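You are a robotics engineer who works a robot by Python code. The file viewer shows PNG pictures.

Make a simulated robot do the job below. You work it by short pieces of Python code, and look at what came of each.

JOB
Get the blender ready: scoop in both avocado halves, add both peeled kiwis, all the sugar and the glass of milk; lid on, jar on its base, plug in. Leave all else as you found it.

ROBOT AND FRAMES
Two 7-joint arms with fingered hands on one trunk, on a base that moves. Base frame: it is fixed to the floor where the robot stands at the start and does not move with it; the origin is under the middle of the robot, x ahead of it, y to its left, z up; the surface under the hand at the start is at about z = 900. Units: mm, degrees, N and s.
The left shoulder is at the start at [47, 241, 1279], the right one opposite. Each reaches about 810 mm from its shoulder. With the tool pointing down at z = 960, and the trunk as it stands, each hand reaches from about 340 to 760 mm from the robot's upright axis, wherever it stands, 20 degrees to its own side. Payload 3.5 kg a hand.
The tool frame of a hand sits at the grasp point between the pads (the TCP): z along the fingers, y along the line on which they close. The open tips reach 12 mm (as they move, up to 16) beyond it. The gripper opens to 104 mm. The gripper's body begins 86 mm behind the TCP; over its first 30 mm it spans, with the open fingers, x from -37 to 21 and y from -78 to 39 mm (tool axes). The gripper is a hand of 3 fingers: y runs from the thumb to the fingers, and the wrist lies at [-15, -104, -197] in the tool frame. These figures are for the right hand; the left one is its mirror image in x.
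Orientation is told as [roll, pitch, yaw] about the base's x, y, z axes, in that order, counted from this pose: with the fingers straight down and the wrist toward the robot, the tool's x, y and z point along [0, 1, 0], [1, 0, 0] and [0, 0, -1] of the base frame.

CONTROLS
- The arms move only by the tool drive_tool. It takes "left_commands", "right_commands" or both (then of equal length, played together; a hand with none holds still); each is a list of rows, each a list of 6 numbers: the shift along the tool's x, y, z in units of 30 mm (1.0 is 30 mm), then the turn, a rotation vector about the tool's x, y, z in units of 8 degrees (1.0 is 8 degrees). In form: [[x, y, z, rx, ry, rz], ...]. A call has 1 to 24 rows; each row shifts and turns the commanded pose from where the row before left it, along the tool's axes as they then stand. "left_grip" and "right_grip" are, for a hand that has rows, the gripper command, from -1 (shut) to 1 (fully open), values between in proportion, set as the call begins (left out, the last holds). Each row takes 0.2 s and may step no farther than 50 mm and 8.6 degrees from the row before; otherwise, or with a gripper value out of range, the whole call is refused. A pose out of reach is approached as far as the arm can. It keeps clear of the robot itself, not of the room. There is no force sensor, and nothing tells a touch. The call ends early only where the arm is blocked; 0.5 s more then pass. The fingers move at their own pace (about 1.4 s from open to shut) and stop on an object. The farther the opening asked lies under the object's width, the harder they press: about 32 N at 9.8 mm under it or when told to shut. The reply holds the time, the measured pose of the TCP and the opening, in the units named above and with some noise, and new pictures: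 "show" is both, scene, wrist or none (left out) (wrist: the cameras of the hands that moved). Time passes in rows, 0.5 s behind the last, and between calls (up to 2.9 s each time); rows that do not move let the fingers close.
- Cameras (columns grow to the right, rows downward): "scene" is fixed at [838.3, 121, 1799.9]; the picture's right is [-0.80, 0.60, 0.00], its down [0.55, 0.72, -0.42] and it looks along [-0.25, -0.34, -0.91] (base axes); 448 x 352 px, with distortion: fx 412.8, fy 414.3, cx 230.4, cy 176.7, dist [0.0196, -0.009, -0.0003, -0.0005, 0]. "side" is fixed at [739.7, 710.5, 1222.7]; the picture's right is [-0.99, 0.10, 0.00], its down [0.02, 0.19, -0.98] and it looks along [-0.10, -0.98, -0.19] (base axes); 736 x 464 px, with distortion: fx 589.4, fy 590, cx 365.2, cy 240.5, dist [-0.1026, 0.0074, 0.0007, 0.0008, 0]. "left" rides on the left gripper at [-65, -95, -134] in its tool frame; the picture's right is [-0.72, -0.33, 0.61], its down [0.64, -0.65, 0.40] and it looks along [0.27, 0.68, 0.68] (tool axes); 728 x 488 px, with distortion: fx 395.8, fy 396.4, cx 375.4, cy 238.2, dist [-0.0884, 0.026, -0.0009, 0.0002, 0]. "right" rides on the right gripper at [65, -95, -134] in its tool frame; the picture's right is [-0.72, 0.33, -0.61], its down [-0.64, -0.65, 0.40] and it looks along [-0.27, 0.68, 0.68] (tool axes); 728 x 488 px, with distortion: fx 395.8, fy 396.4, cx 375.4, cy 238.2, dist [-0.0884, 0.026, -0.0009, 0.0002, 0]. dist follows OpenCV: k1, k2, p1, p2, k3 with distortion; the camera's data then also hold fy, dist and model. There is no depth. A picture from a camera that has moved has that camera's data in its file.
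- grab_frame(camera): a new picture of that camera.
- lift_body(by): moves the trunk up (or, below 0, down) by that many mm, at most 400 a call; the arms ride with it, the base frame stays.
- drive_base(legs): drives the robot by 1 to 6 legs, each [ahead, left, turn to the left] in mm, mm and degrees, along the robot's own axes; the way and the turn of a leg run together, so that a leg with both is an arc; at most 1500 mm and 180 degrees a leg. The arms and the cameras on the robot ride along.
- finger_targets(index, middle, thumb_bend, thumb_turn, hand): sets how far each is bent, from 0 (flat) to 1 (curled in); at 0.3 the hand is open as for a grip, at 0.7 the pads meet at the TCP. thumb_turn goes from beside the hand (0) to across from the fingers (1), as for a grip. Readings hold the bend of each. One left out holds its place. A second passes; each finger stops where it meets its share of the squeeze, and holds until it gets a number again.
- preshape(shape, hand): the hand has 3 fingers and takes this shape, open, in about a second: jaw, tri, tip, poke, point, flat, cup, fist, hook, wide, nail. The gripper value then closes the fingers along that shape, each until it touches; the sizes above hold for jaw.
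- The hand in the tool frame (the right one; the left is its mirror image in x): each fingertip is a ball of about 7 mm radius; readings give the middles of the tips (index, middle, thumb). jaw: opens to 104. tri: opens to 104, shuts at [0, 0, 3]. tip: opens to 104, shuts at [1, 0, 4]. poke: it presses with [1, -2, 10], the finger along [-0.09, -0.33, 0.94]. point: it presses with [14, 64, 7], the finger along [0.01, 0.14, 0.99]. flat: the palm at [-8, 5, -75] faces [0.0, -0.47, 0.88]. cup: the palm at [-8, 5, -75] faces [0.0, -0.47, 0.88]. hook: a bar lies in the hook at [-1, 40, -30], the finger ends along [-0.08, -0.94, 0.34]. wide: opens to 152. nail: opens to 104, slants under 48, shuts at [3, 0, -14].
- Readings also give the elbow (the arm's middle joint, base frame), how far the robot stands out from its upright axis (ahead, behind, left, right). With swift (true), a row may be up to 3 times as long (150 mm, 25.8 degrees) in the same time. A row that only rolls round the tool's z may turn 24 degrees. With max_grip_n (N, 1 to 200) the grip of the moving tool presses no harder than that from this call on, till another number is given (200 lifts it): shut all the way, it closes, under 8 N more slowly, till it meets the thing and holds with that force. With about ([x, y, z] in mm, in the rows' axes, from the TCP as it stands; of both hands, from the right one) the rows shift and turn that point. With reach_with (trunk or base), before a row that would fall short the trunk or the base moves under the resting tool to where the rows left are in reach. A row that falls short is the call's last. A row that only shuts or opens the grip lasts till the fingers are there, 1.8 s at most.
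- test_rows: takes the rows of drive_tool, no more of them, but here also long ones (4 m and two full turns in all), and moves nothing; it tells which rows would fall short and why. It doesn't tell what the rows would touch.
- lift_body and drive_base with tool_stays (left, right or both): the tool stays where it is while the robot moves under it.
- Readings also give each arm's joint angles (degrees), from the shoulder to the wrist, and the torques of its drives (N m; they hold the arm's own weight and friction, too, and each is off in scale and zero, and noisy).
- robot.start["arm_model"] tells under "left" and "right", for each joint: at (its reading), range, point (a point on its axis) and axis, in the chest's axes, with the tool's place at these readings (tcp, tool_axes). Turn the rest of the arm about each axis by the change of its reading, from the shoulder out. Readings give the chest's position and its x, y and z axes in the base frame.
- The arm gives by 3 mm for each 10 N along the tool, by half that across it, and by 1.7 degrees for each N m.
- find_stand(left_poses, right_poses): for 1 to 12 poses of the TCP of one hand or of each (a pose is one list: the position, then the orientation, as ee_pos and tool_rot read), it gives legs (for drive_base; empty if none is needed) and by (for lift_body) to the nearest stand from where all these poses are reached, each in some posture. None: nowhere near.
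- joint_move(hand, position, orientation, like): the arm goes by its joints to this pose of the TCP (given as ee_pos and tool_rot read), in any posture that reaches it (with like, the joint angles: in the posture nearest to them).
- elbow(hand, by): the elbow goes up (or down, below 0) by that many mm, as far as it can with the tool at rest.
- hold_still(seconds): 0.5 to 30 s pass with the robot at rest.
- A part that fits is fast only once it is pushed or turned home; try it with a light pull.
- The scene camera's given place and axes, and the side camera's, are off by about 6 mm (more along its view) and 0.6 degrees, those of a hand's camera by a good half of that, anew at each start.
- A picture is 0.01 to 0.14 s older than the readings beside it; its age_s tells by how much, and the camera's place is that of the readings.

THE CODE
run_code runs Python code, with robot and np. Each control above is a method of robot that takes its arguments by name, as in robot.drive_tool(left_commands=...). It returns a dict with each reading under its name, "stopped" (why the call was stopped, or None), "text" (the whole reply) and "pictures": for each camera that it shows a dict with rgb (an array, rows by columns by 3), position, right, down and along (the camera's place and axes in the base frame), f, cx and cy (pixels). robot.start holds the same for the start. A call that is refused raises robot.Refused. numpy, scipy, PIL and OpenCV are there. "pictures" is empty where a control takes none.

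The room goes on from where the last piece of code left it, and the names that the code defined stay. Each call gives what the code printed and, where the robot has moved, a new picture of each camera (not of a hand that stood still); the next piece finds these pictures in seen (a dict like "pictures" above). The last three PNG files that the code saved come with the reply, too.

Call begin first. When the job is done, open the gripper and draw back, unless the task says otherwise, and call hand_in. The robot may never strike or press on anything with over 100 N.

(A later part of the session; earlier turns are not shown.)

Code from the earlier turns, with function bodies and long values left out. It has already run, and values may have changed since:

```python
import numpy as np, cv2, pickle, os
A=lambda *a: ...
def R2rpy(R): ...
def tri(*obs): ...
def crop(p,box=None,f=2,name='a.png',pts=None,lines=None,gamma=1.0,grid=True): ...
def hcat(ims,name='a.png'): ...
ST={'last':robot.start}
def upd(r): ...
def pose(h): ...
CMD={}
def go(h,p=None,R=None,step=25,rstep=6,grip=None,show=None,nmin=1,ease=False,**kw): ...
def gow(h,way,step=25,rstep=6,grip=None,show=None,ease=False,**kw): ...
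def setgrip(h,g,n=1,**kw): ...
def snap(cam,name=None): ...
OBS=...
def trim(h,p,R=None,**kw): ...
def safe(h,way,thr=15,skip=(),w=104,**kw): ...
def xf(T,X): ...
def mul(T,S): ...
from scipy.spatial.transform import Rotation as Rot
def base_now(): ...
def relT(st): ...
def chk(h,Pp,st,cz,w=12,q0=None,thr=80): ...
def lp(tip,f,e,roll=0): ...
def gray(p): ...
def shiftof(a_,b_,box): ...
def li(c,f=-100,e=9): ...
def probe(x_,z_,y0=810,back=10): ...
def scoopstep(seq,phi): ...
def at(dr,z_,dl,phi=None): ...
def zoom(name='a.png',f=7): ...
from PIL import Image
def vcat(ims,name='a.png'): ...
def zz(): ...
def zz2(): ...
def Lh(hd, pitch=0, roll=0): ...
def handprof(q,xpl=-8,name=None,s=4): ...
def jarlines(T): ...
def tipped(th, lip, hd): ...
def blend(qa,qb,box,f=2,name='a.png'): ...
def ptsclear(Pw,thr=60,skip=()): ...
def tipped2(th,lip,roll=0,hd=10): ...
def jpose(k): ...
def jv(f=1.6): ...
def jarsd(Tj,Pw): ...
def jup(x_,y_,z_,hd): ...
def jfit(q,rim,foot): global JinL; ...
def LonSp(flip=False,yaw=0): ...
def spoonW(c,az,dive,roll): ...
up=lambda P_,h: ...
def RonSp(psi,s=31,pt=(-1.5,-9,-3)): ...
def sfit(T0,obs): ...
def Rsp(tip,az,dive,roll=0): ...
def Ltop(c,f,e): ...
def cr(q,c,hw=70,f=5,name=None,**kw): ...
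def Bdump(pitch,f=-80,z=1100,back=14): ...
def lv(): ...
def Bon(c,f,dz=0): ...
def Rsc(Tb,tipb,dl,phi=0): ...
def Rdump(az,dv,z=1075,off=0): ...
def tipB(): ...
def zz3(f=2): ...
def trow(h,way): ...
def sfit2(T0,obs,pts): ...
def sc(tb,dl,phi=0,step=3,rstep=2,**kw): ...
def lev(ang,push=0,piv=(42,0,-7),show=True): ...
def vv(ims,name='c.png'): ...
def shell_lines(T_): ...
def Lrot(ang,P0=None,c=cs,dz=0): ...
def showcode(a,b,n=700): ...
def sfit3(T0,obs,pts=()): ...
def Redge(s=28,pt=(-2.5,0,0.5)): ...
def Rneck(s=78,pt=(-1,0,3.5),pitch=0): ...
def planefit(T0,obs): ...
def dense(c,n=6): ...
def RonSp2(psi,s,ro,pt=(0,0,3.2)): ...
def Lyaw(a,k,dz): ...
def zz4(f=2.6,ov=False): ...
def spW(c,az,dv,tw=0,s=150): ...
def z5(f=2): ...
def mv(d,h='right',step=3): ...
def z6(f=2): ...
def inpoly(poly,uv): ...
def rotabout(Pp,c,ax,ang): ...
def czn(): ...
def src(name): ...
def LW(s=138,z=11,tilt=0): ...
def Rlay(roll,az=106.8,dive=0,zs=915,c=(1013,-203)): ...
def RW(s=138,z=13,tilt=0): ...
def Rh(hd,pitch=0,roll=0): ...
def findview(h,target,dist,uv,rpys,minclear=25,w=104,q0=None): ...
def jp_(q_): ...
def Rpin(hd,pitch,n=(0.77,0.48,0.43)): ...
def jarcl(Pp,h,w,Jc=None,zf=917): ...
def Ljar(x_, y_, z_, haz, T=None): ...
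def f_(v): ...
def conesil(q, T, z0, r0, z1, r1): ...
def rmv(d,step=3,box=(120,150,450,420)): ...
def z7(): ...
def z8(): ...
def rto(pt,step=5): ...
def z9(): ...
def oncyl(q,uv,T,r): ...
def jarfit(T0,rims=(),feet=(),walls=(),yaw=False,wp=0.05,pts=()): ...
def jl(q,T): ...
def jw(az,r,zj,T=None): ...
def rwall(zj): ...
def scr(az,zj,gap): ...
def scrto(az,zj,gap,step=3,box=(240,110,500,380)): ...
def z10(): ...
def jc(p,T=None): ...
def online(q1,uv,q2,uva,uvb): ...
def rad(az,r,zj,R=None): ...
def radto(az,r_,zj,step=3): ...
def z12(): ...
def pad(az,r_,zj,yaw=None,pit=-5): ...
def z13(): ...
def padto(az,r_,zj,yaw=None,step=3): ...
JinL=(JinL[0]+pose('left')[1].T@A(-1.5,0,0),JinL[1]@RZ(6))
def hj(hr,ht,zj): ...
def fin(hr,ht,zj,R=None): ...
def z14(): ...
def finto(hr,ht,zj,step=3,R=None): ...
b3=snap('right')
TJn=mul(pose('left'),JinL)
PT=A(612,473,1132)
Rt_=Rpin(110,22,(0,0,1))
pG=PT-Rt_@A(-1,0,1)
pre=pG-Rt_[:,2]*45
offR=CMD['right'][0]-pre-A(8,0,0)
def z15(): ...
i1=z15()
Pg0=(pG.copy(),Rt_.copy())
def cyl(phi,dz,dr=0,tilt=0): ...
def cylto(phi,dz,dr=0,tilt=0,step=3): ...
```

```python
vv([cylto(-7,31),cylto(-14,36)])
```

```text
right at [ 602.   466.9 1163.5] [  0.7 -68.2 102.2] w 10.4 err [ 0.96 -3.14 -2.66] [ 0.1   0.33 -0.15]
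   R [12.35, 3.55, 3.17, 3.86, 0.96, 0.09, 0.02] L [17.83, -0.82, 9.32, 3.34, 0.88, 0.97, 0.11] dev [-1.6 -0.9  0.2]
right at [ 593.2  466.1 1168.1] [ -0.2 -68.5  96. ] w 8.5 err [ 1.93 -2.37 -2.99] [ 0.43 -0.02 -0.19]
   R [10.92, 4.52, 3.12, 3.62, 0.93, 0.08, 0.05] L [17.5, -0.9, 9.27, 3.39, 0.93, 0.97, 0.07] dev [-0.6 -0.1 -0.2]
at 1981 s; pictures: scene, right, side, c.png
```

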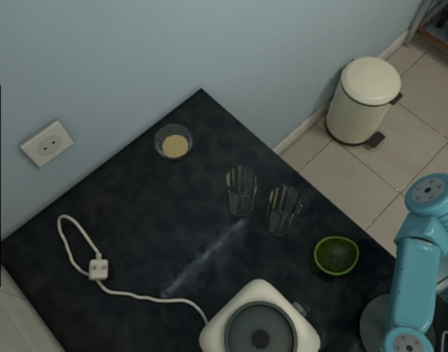

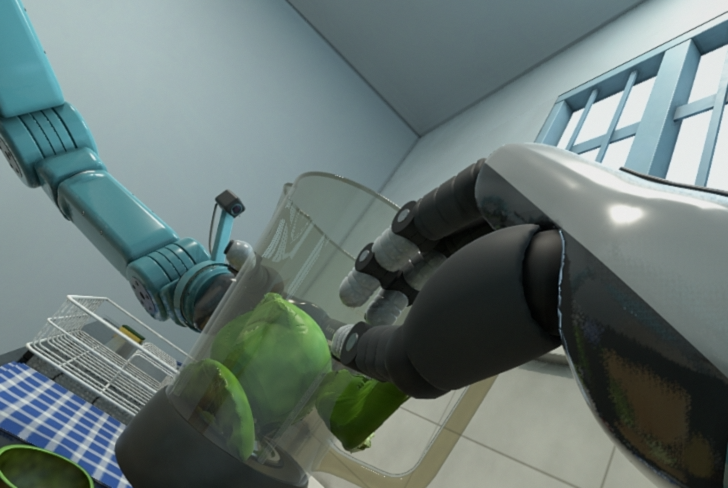

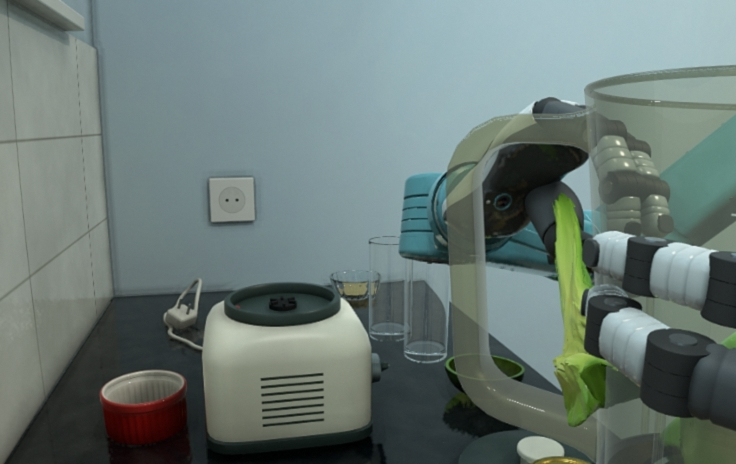

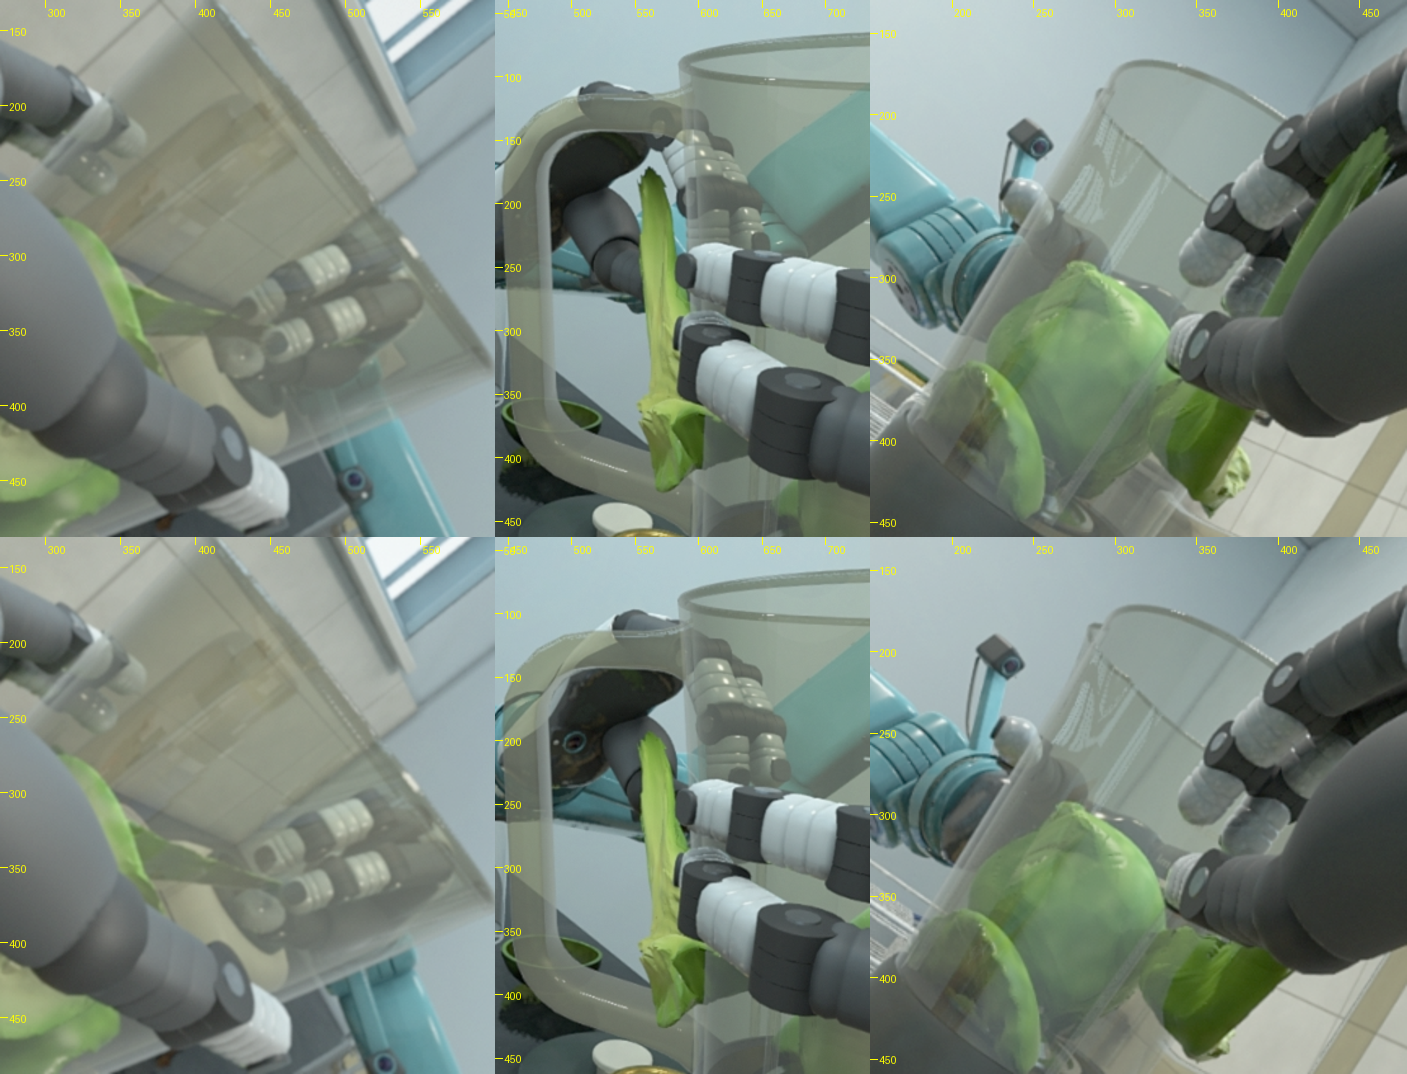

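```python
p_,R_=CMD['right']
gow('right',[(p_+A(-18,-8,4),R_),(p_+A(-35,-60,25),R_),(p_+A(-20,-90,80),R_)],step=8)
setgrip('right',-0.2,2,max_grip_n=10)
safe('right',[(A(640,400,1260),[20,-5,60]),(A(660,400,1240),[20,-5,60])],thr=10,w=45,step=15)
b3=snap('right')
safe('right',[(A(680,430,1290),[0,0,75]),(A(651,496,1325),[-30,20,90])],thr=10,w=45,step=15)
b1=snap('right'); c_=snap('side'); a=snap('left')
hcat([crop(b1,(40,80,320,380),3.2,None,gamma=.7),crop(b3,(120,130,380,480),2.75,None,gamma=.7)],'c.png')
```

```text
right at [ 571.9  374.3 1250.1] [ -0.2 -68.5  96.1] w 8.5 err [ 0.63 -4.17 -0.99] [ 0.43 -0.02 -0.09]
right at [ 571.8  374.5 1250. ] [ -0.2 -68.5  96.1] w 42.2 err [ 0.53 -3.97 -1.09] [ 0.43 -0.02 -0.09]
right at [ 660.3  397.1 1237.4] [20.2 -5.1 59.9] w 42.5 err [ 0.3 -2.9 -2.6] [ 0.19  0.12 -0.08]
right at [ 654.2  493.5 1321.3] [-29.8  20.   89.8] w 42.5 err [ 3.2 -2.5 -3.7] [ 0.    0.19 -0.27]
at 1993 s; pictures: scene, right, side, c.png
```

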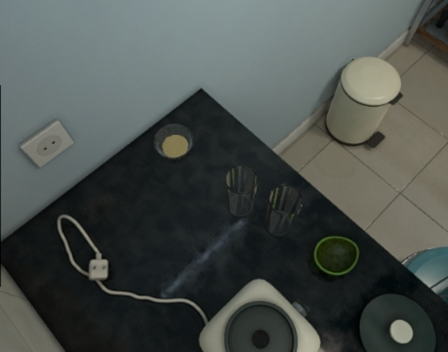

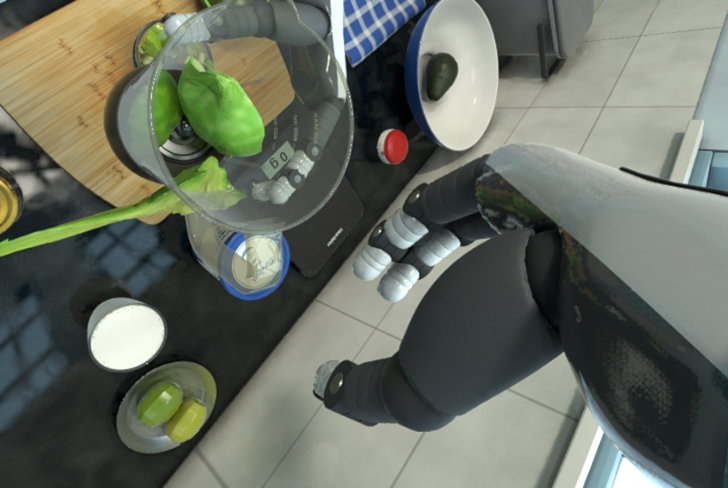

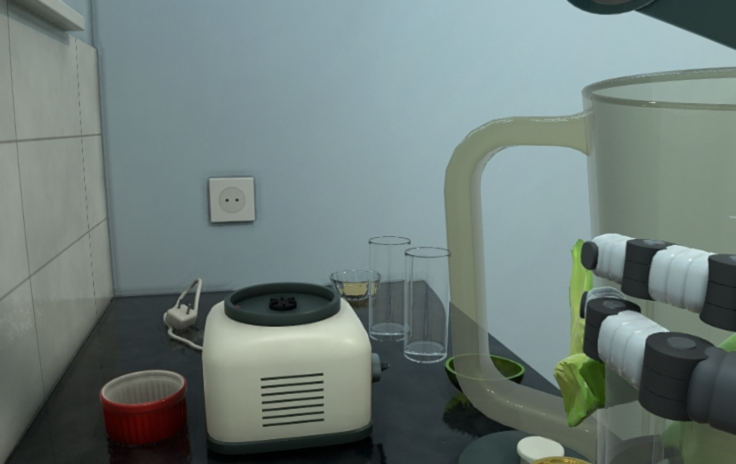

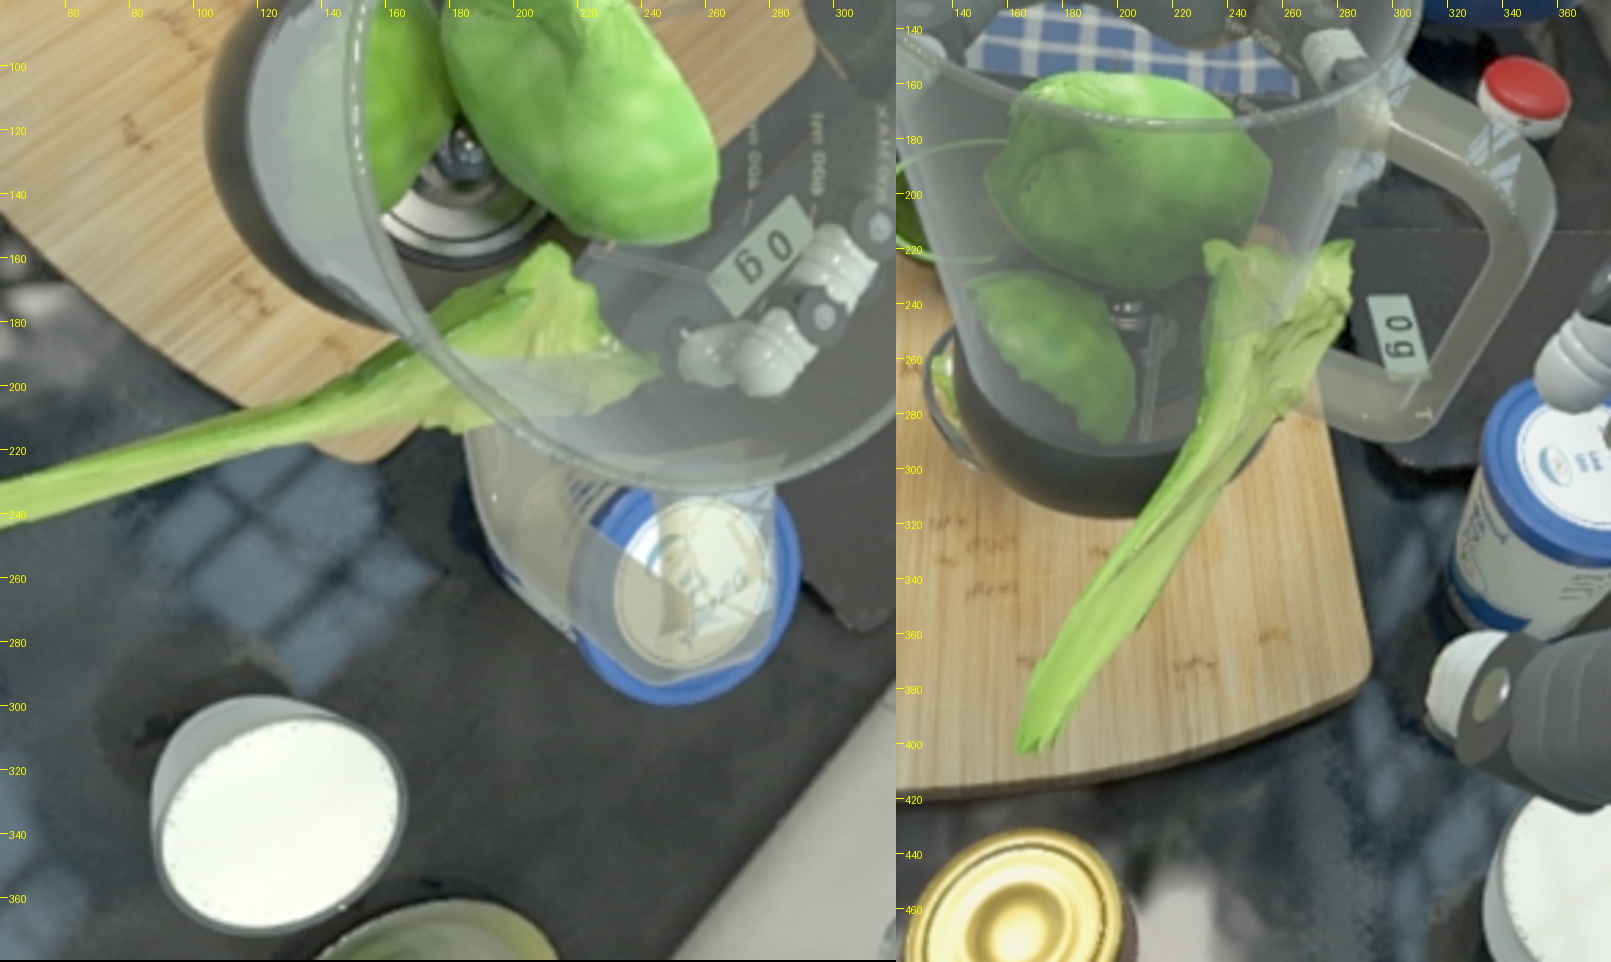

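```python
for nm,u1,u2 in [('inner corner',(212,156),(233,218)),('far tip',(246,196),(285,218)),('outer edge',(183,214),(261,283)),('e2',(168,211),(250,292)),('dot',(211,197),(266,250))]:
    p_,res=tri((b1,u1),(b3,u2)); print(nm,p_.round(),np.round(res,1),jc(p_))
Rt_=Rpin(112,20,(0,0,1))
pG=jw(-55,63,65)-Rt_@A(-1,0,3.5)
pre=pG+A(np.cos(np.radians(-52)),np.sin(np.radians(-52)),0)*35
print(chk('right',(pre,Rt_),base_now(),czn(),w=44,thr=50),chk('right',(pG,Rt_),base_now(),czn(),w=44,thr=50))
safe('right',[(A(680,430,1290),[0,0,75]),(A(680,400,1190),Rpin(100,40,(0,0,1))),(pre+A(15,-25,5),Rt_),(pre,Rt_)],thr=-3,w=42,step=12)
trim('right',pre); offR=CMD['right'][0]-pre
i1=z15()
go('right',pG+(pre-pG)*0.3+offR,Rt_,step=5)
vv([i1,z15()])
```

```text
inner corner [ 613.  541. 1141.] [0.4 0.4] az -19 r 23 zj 81 (wall 52)
far tip [ 653.  548. 1142.] [0.4 0.4] az -1 r 63 zj 81 (wall 52)
outer edge [ 642.  504. 1112.] [3.3 3.3] az -41 r 68 zj 52 (wall 50)
e2 [ 634.  497. 1110.] [3.3 3.3] az -50 r 68 zj 50 (wall 49)
dot [ 642.  528. 1123.] [1.2 1.2] az -21 r 56 zj 63 (wall 51)
([63, 19, -19, 19, 131, -106, -98], 9.2, {'base': (18, 'hand0'), 'jar': (6, 'hand8'), 'jarh': (-9, 'hand8')}) ([57, 20, -27, 32, 140, -97, -96], 0.0, {'base': (42, 'hand0'), 'jar': (-29, 'hand8'), 'jarh': (-5, 'hand6')})
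Traceback (most recent call last):
  File "code521", line 8, in <module>
    safe('right',[(A(680,430,1290),[0,0,75]),(A(680,400,1190),Rpin(100,40,(0,0,1))),(pre+A(15,-25,5),Rt_),(pre,Rt_)],thr=-3,w=42,step=12)
    ~~~~^^^^^^^^^^^^^^^^^^^^^^^^^^^^^^^^^^^^^^^^^^^^^^^^^^^^^^^^^^^^^^^^^^^^^^^^^^^^^^^^^^^^^^^^^^^^^^^^^^^^^^^^^^^^^^^^^^^^^^^^^^^^^^^^^
  File "code44", line 10, in safe
    if bad or worst>3: raise RuntimeError('unsafe %s ikerr %.1f q %s'%(bad,worst,np.round(q)))
                       ^^^^^^^^^^^^^^^^^^^^^^^^^^^^^^^^^^^^^^^^^^^^^^^^^^^^^^^^^^^^^^^^^^^^^^^
RuntimeError: unsafe {'jarh': (-9, 'hand8')} ikerr 23.0 q [  71.   16.  -18.    2.  125. -112. -105.]
at 1993 s; pictures: none, as the robot has not moved
```

```python
safe('right',[(A(680,420,1310),[0,0,75])],thr=10,w=45,step=15)
T0_=mul(pose('left'),JinL); e=-T0_[1][:,0]; print(T0_[0],np.degrees(np.arctan2(e[1],e[0])))
Pl=Ljar(585,525,1085,-48); print(Pl[0].round(),R2rpy(Pl[1]).round(),chk('left',Pl,base_now(),czn(),w=100,thr=40))
gow('left',[Pl],step=6,rstep=2.5)
T0_=mul(pose('left'),JinL); e=-T0_[1][:,0]; print(T0_[0],np.degrees(np.arctan2(e[1],e[0])),T0_[1][:,2])
import inspect
print(OBS['jar'],OBS['jarh'])
```

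```text
right at [ 682.1  416.6 1306.9] [ 0.4 -0.1 74.9] w 42.5 err [ 2.1 -3.4 -3.1] [ 0.2   0.36 -0.1 ]
[ 590.48  548.37 1060.41] -29.639160247129514
[ 587.  531. 1201.] [-94.  -1. -17.] ([78, 14, -88, 56, 2, 50, 165], 0.1, {'jar': (-31, 'hand5'), 'jarh': (4, 'hand8')})
left at [ 587.1  532.7 1199.9] [-93.9  -1.1 -16.8] w 98.6 err [-0.04  2.06 -0.99] [ 0.07 -0.25  0.36]
[ 585.49  527.2  1084.  ] -47.63726190845986 [-0. -0.  1.]
(590, 545, 66, 1235) (671, 486, 20, 1228)
at 1997 s; pictures: scene, right, left, side
```

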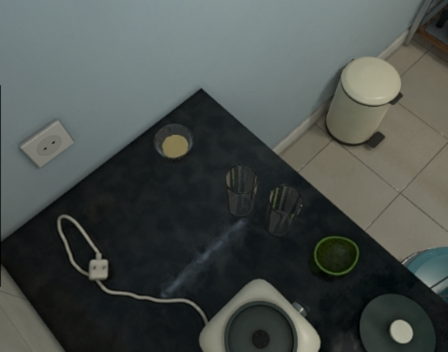

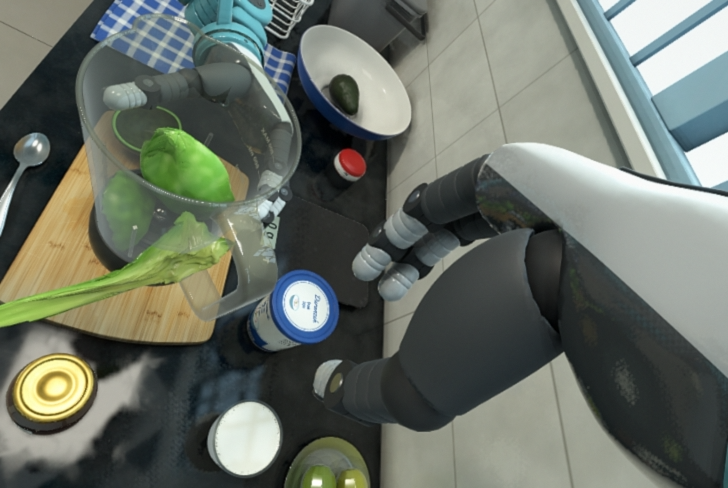

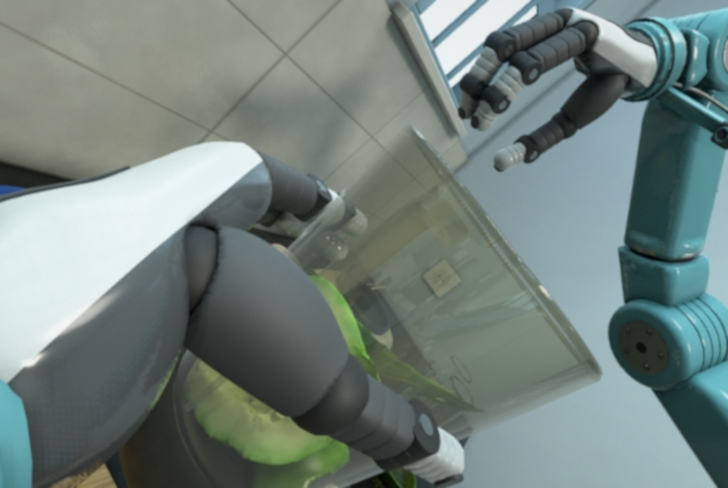

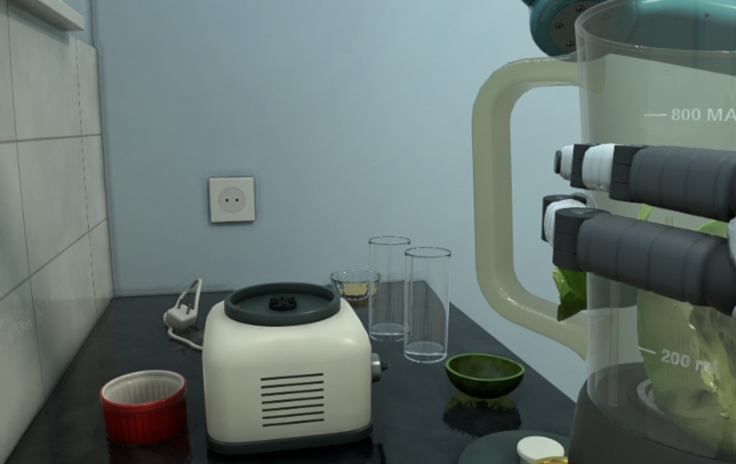

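```python
def setobs():
    T=mul(pose('left'),JinL); c=xf(T,A(0,0,100))[0]; h_=xf(T,A(-100,0,100))[0]
    OBS['jar']=(c[0],c[1],66,T[0][2]+175); OBS['jarh']=(h_[0],h_[1],16,T[0][2]+165)
setobs()
HZ=-47.6
Rt_=Rpin(96,18,(0,0,1))
pG=jw(HZ-25,62,63)-Rt_@A(-1,0,3.5)
pre=pG+A(np.cos(np.radians(HZ-22)),np.sin(np.radians(HZ-22)),0)*35
print(chk('right',(pre,Rt_),base_now(),czn(),w=44,thr=50,q0=A(50,30,-28,60,140,-88,-70)),chk('right',(pG,Rt_),base_now(),czn(),w=44,thr=50,q0=A(50,30,-28,60,140,-88,-70)))
safe('right',[(A(660,380,1280),[0,-15,75]),(A(645,380,1200),Rpin(90,35,(0,0,1))),(pre+A(10,-25,5),Rt_),(pre,Rt_)],thr=-10,w=42,step=12)
trim('right',pre); offR=CMD['right'][0]-pre
def z15():
    a=crop(snap('left'),(270,130,600,488),1.5,None,gamma=.7); b=crop(snap('side'),(440,0,736,380),1.41,None,gamma=.8); c_=crop(snap('right'),(180,150,490,480),1.63,None,gamma=.7)
    im=Image.new('RGB',(a.width+b.width+c_.width,a.height)); im.paste(a,(0,0)); im.paste(b,(a.width,0)); im.paste(c_,(a.width+b.width,0)); return im
i1=z15(); b4=snap('right')
go('right',pG+(pre-pG)*0.35+offR,Rt_,step=5)
vv([i1,z15()])
```

```text
([32, 34, -14, 74, 145, -73, -88], 0.0, {'base': (27, 'hand0'), 'jar': (8, 'hand8'), 'jarh': (7, 'hand8')}) ([31, 32, -15, 78, 142, -68, -88], 0.1, {'base': (48, 'hand0'), 'jar': (-27, 'hand8'), 'jarh': (11, 'hand6')})
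right at [ 616.1  429.3 1145.8] [  0.5 -72.3  95.4] w 42.5 err [ 0.78 -2.43 -2.28] [ 0.28  0.18 -0.12]
right at [ 616.2  431.8 1146.3] [  0.6 -72.1  95.4] w 42.5 err [ 1.67 -2.37 -4.07] [ 0.08  0.19 -0.03]
right at [ 609.4  452.8 1147.6] [  0.3 -72.3  95.6] w 42.5 err [ 2.8  -2.69 -2.77] [ 0.29  0.12 -0.11]
at 2003 s; pictures: scene, right, side, c.png
```

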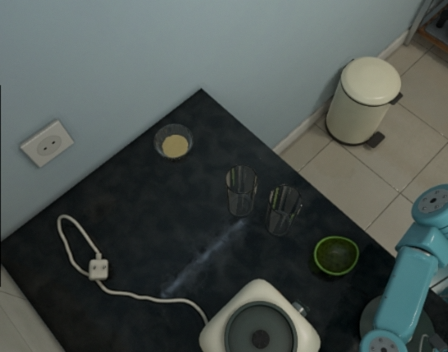

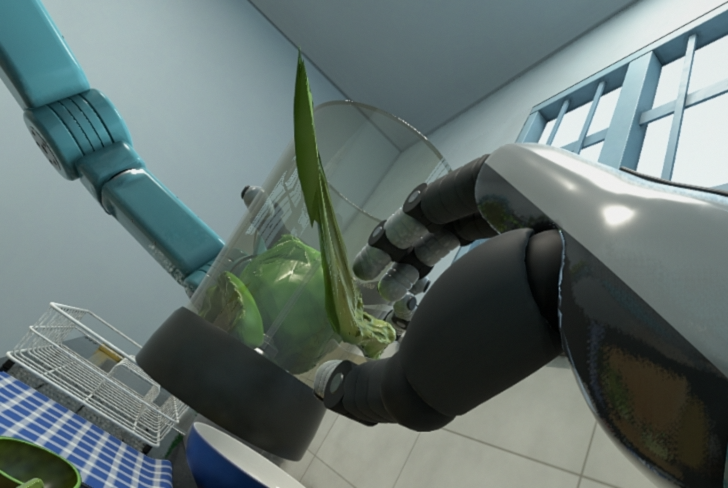

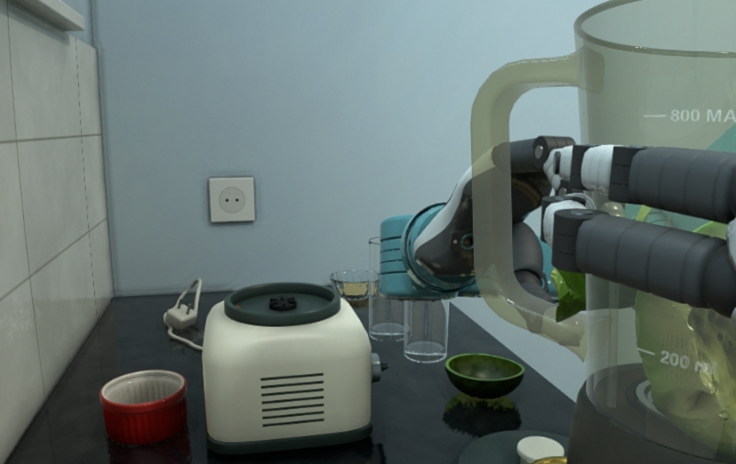

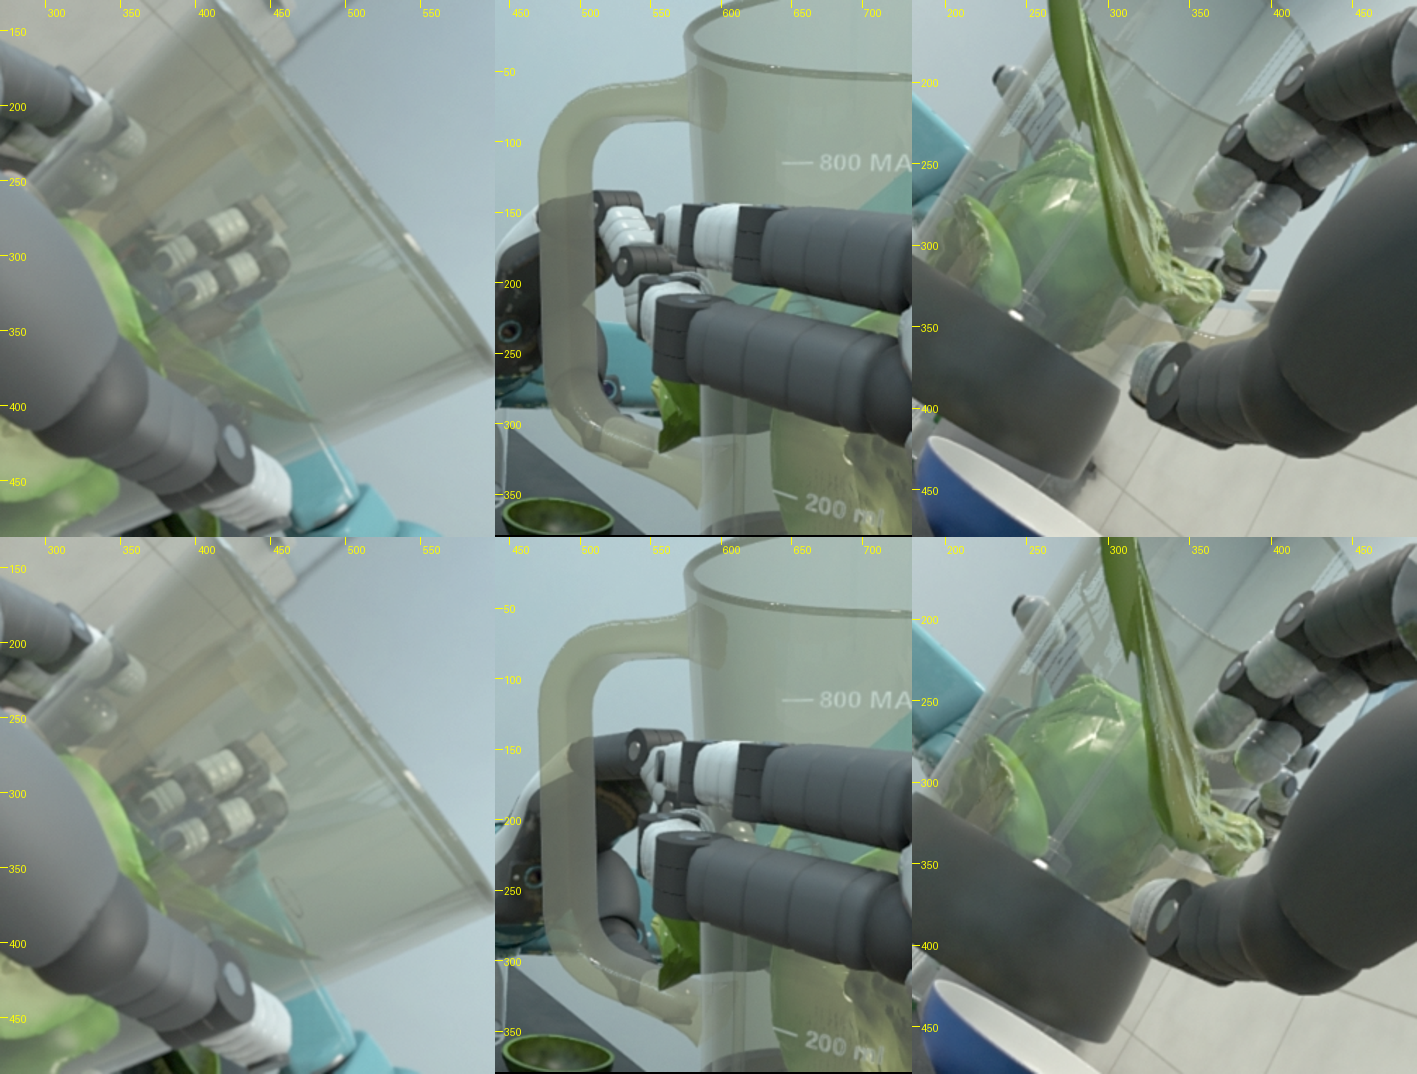

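```python
go('right',pG+offR,Rt_,step=3); i1=z15()
r=setgrip('right',-0.85,1,max_grip_n=6)
for i in range(2):
    r=upd(robot.hold_still(seconds=1.0)); print(r['right_gripper_width'],r['right_fingertips'],r['right_joint torques'],r['left_joint torques'])
vv([i1,z15()])
```

```text
right at [ 604.9  460.4 1146.4] [  0.7 -72.3  95.1] w 41.3 err [ 2.57 -6.57 -3.97] [ 0.28  0.24 -0.23]
right at [ 603.9  464.1 1147.2] [  0.4 -72.2  95.5] w 11.0 err [ 1.57 -2.87 -3.17] [ 0.19  0.14 -0.12]
6.7 [[8.6, 9.5, 3.1], [-9.0, 8.4, 2.8], [-0.2, -9.5, 2.4]] [10.39, 3.53, 1.21, 4.63, 0.54, -0.01, 0.1] [19.53, -2.44, 8.88, 2.52, 2.07, 0.59, 0.14]
7.1 [[8.4, 10.0, 2.7], [-9.0, 8.4, 2.8], [-0.4, -9.7, 2.4]] [10.26, 3.53, 1.52, 4.63, 0.6, 0.01, 0.04] [19.3, -1.94, 8.98, 2.68, 2.06, 0.61, 0.09]
at 2008 s; pictures: scene, right, side, c.png
```

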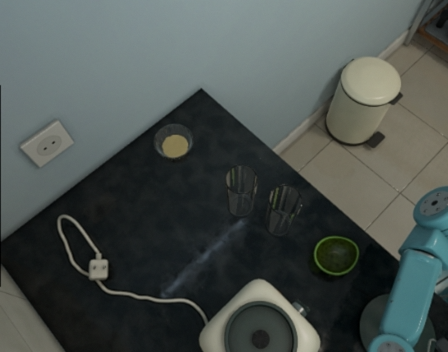

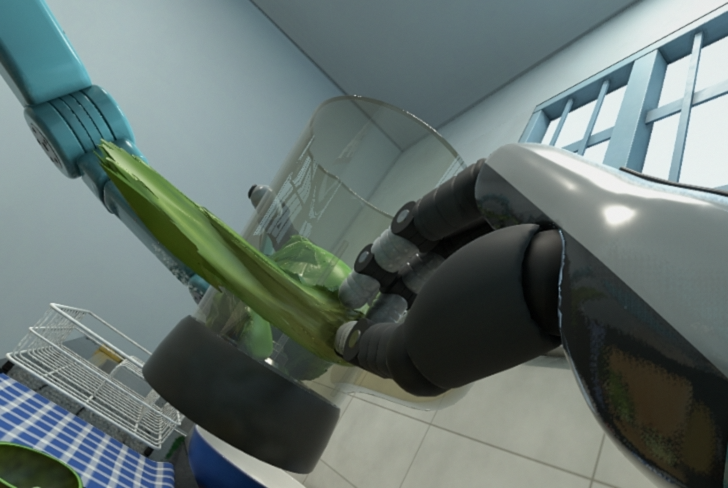

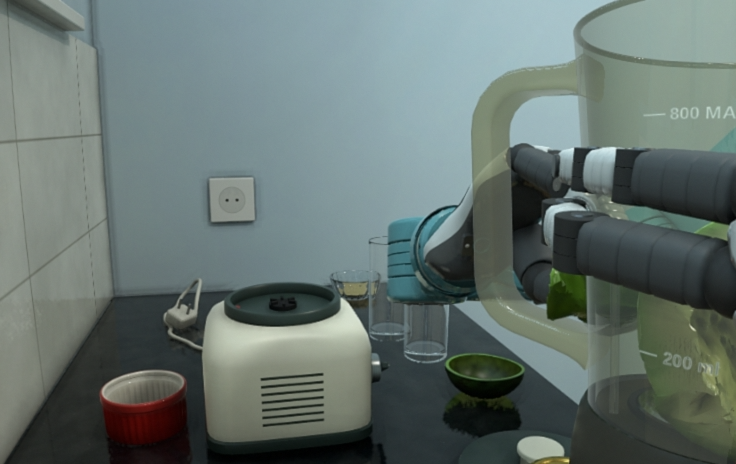

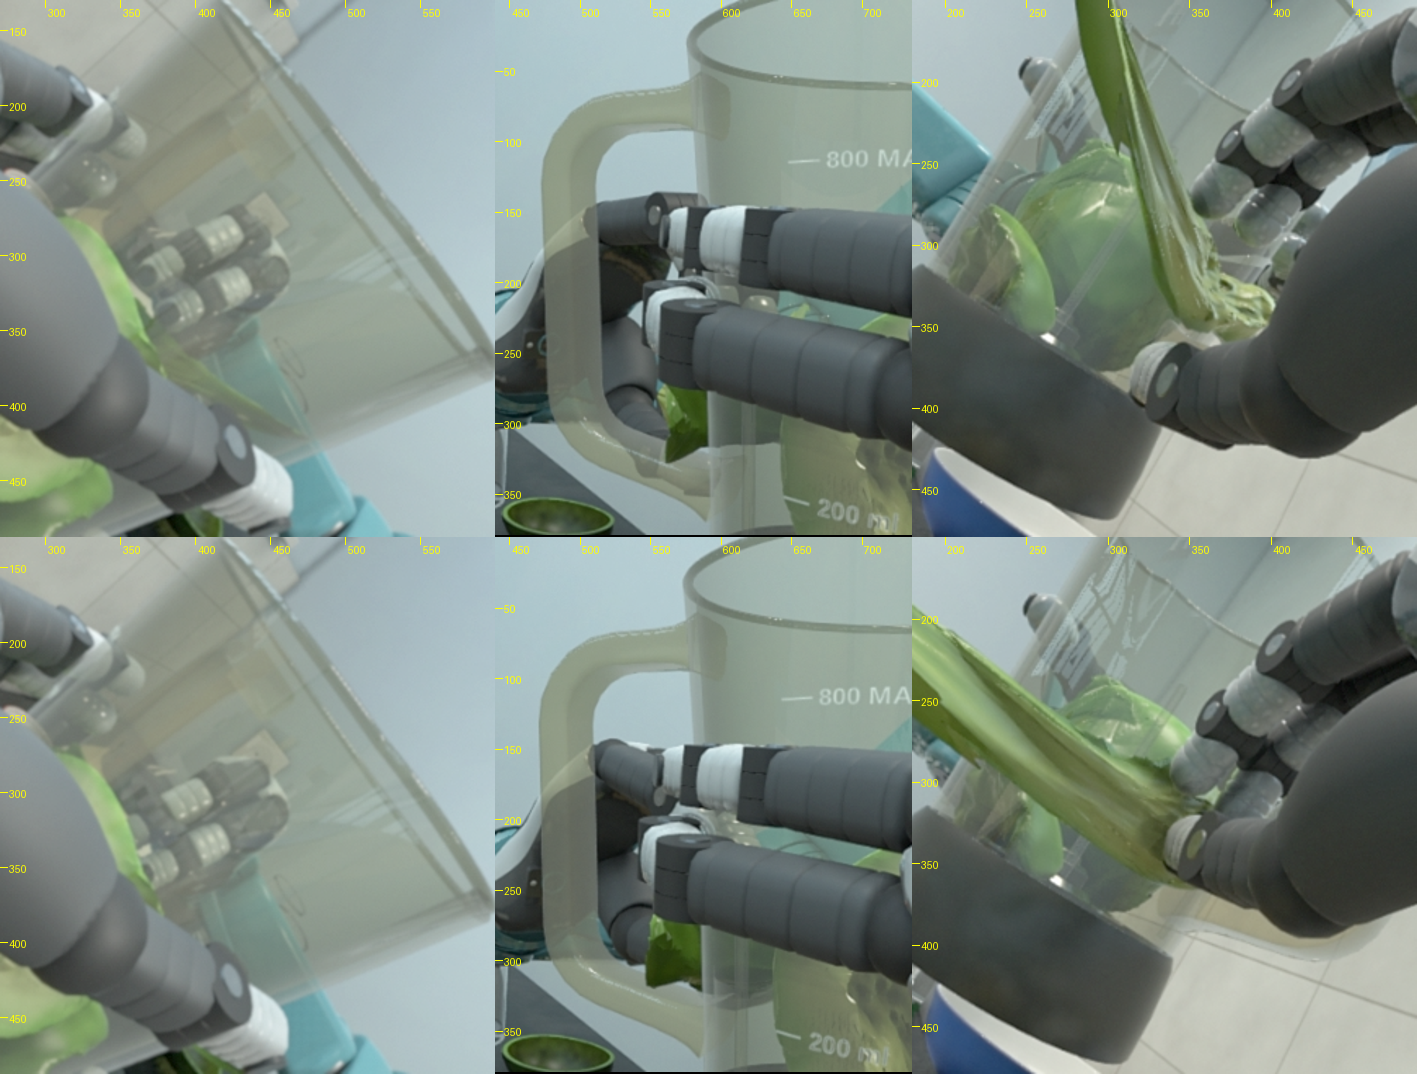

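```python
Pg0=(pG.copy(),Rt_.copy())
def cyl(phi,dz,dr=0,tilt=0):
    T=mul(pose('left'),JinL); c=T[0]; zz=T[1][:,2]
    Rr=Rot.from_rotvec(np.radians(phi)*zz).as_matrix()
    e=A(np.cos(np.radians(HZ-22)),np.sin(np.radians(HZ-22)),0)
    Rt=Rot.from_rotvec(np.radians(tilt)*e).as_matrix(); piv=Pg0[0]
    p=piv+Rt@(Pg0[0]-piv); R=Rt@Pg0[1]
    return (c+Rr@(p-c+e*(0.09*dz+dr))+zz*dz, Rr@R)
vv([cylto(0,14),cylto(0,30)])
```

```text
right at [ 604.8  462.7 1161.9] [  0.4 -72.1  95.6] w 7.3 err [ 2.06 -2.99 -2.47] [ 0.09  0.13 -0.02]
   R [10.9, 3.81, 2.39, 4.51, 0.91, 0.04, 0.03] L [18.3, -2.04, 8.3, 1.99, 1.78, 0.6, 0.01] dev [ 1.3 -0.6 -0.2]
right at [ 605.4  460.8 1177.4] [  0.4 -72.1  95.5] w 8.2 err [ 2.22 -3.54 -2.97] [ 0.09  0.13 -0.12]
   R [11.13, 3.96, 2.43, 5.12, 1.02, 0.15, 0.14] L [18.38, -1.97, 7.79, 2.13, 1.51, 0.52, 0.07] dev [ 1.4 -1.1 -0.7]
at 2011 s; pictures: scene, right, side, c.png
```

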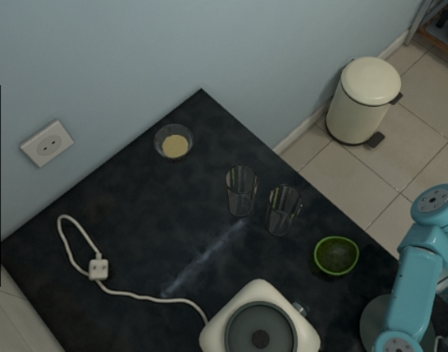

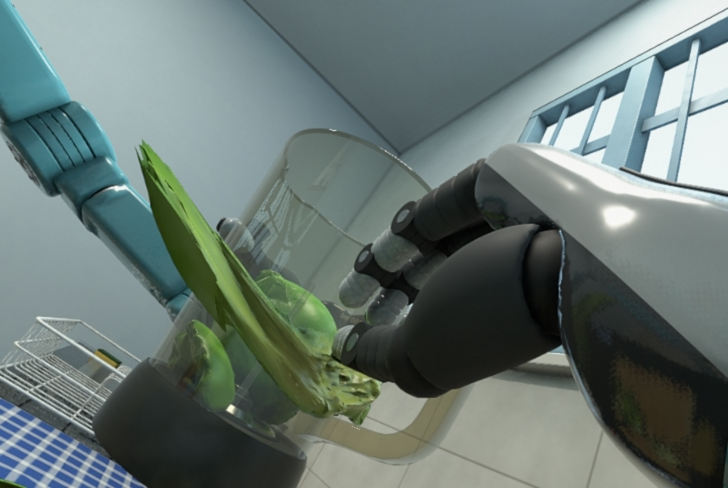

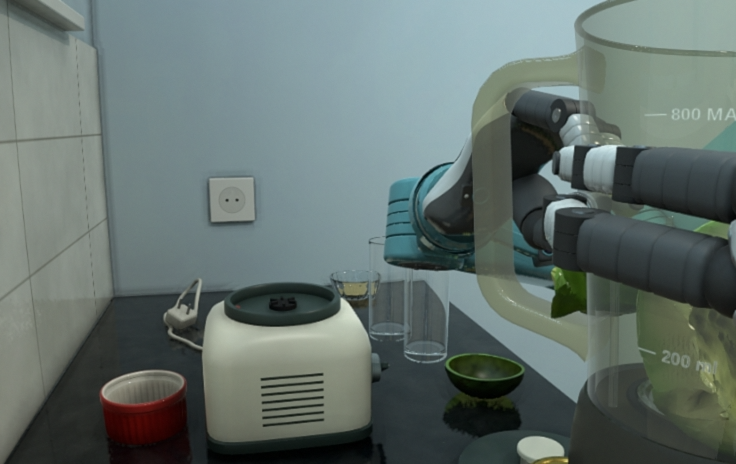

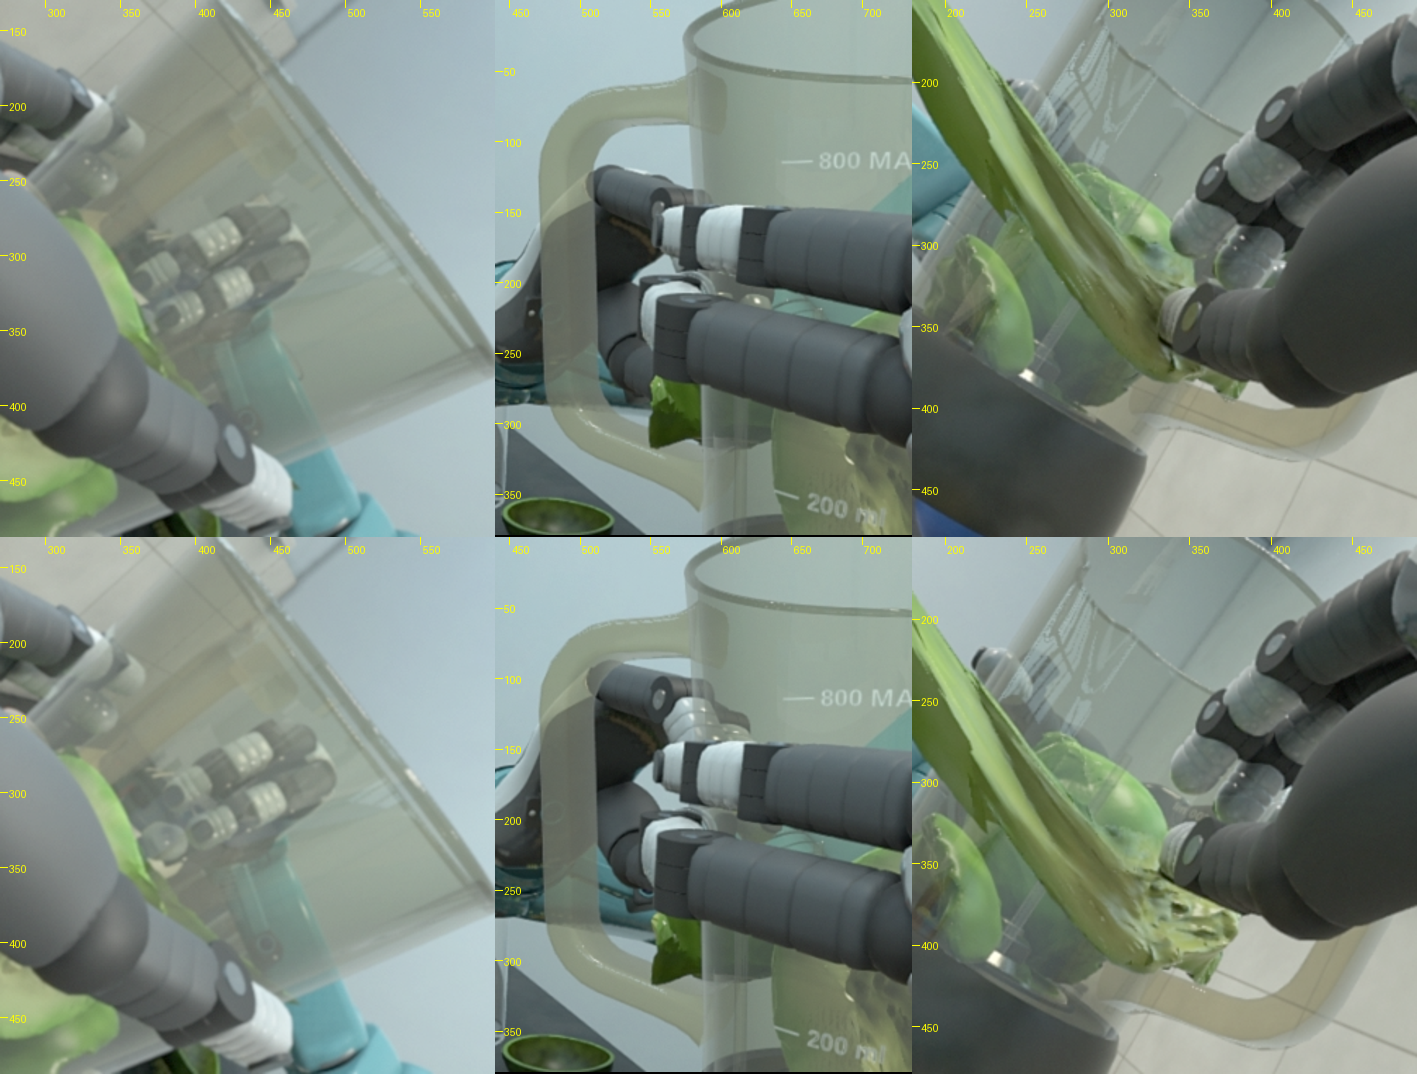

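```python
p_,R_=CMD['right']
gow('right',[(p_+A(15,-35,5),R_)],step=8); b5=snap('right')
gow('right',[(p_+A(50,-70,50),Rpin(92,35,(0,0,1)))],step=10)
safe('right',[(A(660,385,1260),[20,-5,55])],thr=10,w=12,step=15)
b3=snap('right')
safe('right',[(A(670,420,1320),[0,0,70]),(A(640,470,1345),[-30,20,75])],thr=10,w=12,step=15)
b1=snap('right'); c_=snap('side'); a=snap('left')
TJn=mul(pose('left'),JinL)
vv([crop(b5,(150,150,450,450),3,None,gamma=.7)],'d.png')
hcat([crop(b1,(40,20,360,340),3,None,gamma=.7,lines=jarlines(TJn)[:3]),crop(b3,(60,60,400,400),2.8,None,gamma=.7,lines=jarlines(TJn)[:3])],'c.png')
```

```text
right at [ 619.6  427.2 1181.6] [  0.3 -72.1  95.6] w 7.4 err [ 1.42 -2.14 -3.77] [ 0.09  0.1  -0.11]
right at [ 656.1  391.3 1228.2] [  0.1 -55.1  91.6] w 7.4 err [ 2.92 -3.04 -2.17] [ 0.1   0.06 -0.32]
right at [ 662.3  382.2 1257.4] [20.3 -5.  55. ] w 7.4 err [ 2.3 -2.8 -2.6] [0.17 0.24 0.03]
right at [ 642.2  467.8 1342.3] [-29.9  19.8  75. ] w 7.4 err [ 2.2 -2.2 -2.7] [ 0.22  0.04 -0.03]
at 2020 s; pictures: scene, right, side, d.png, c.png
```

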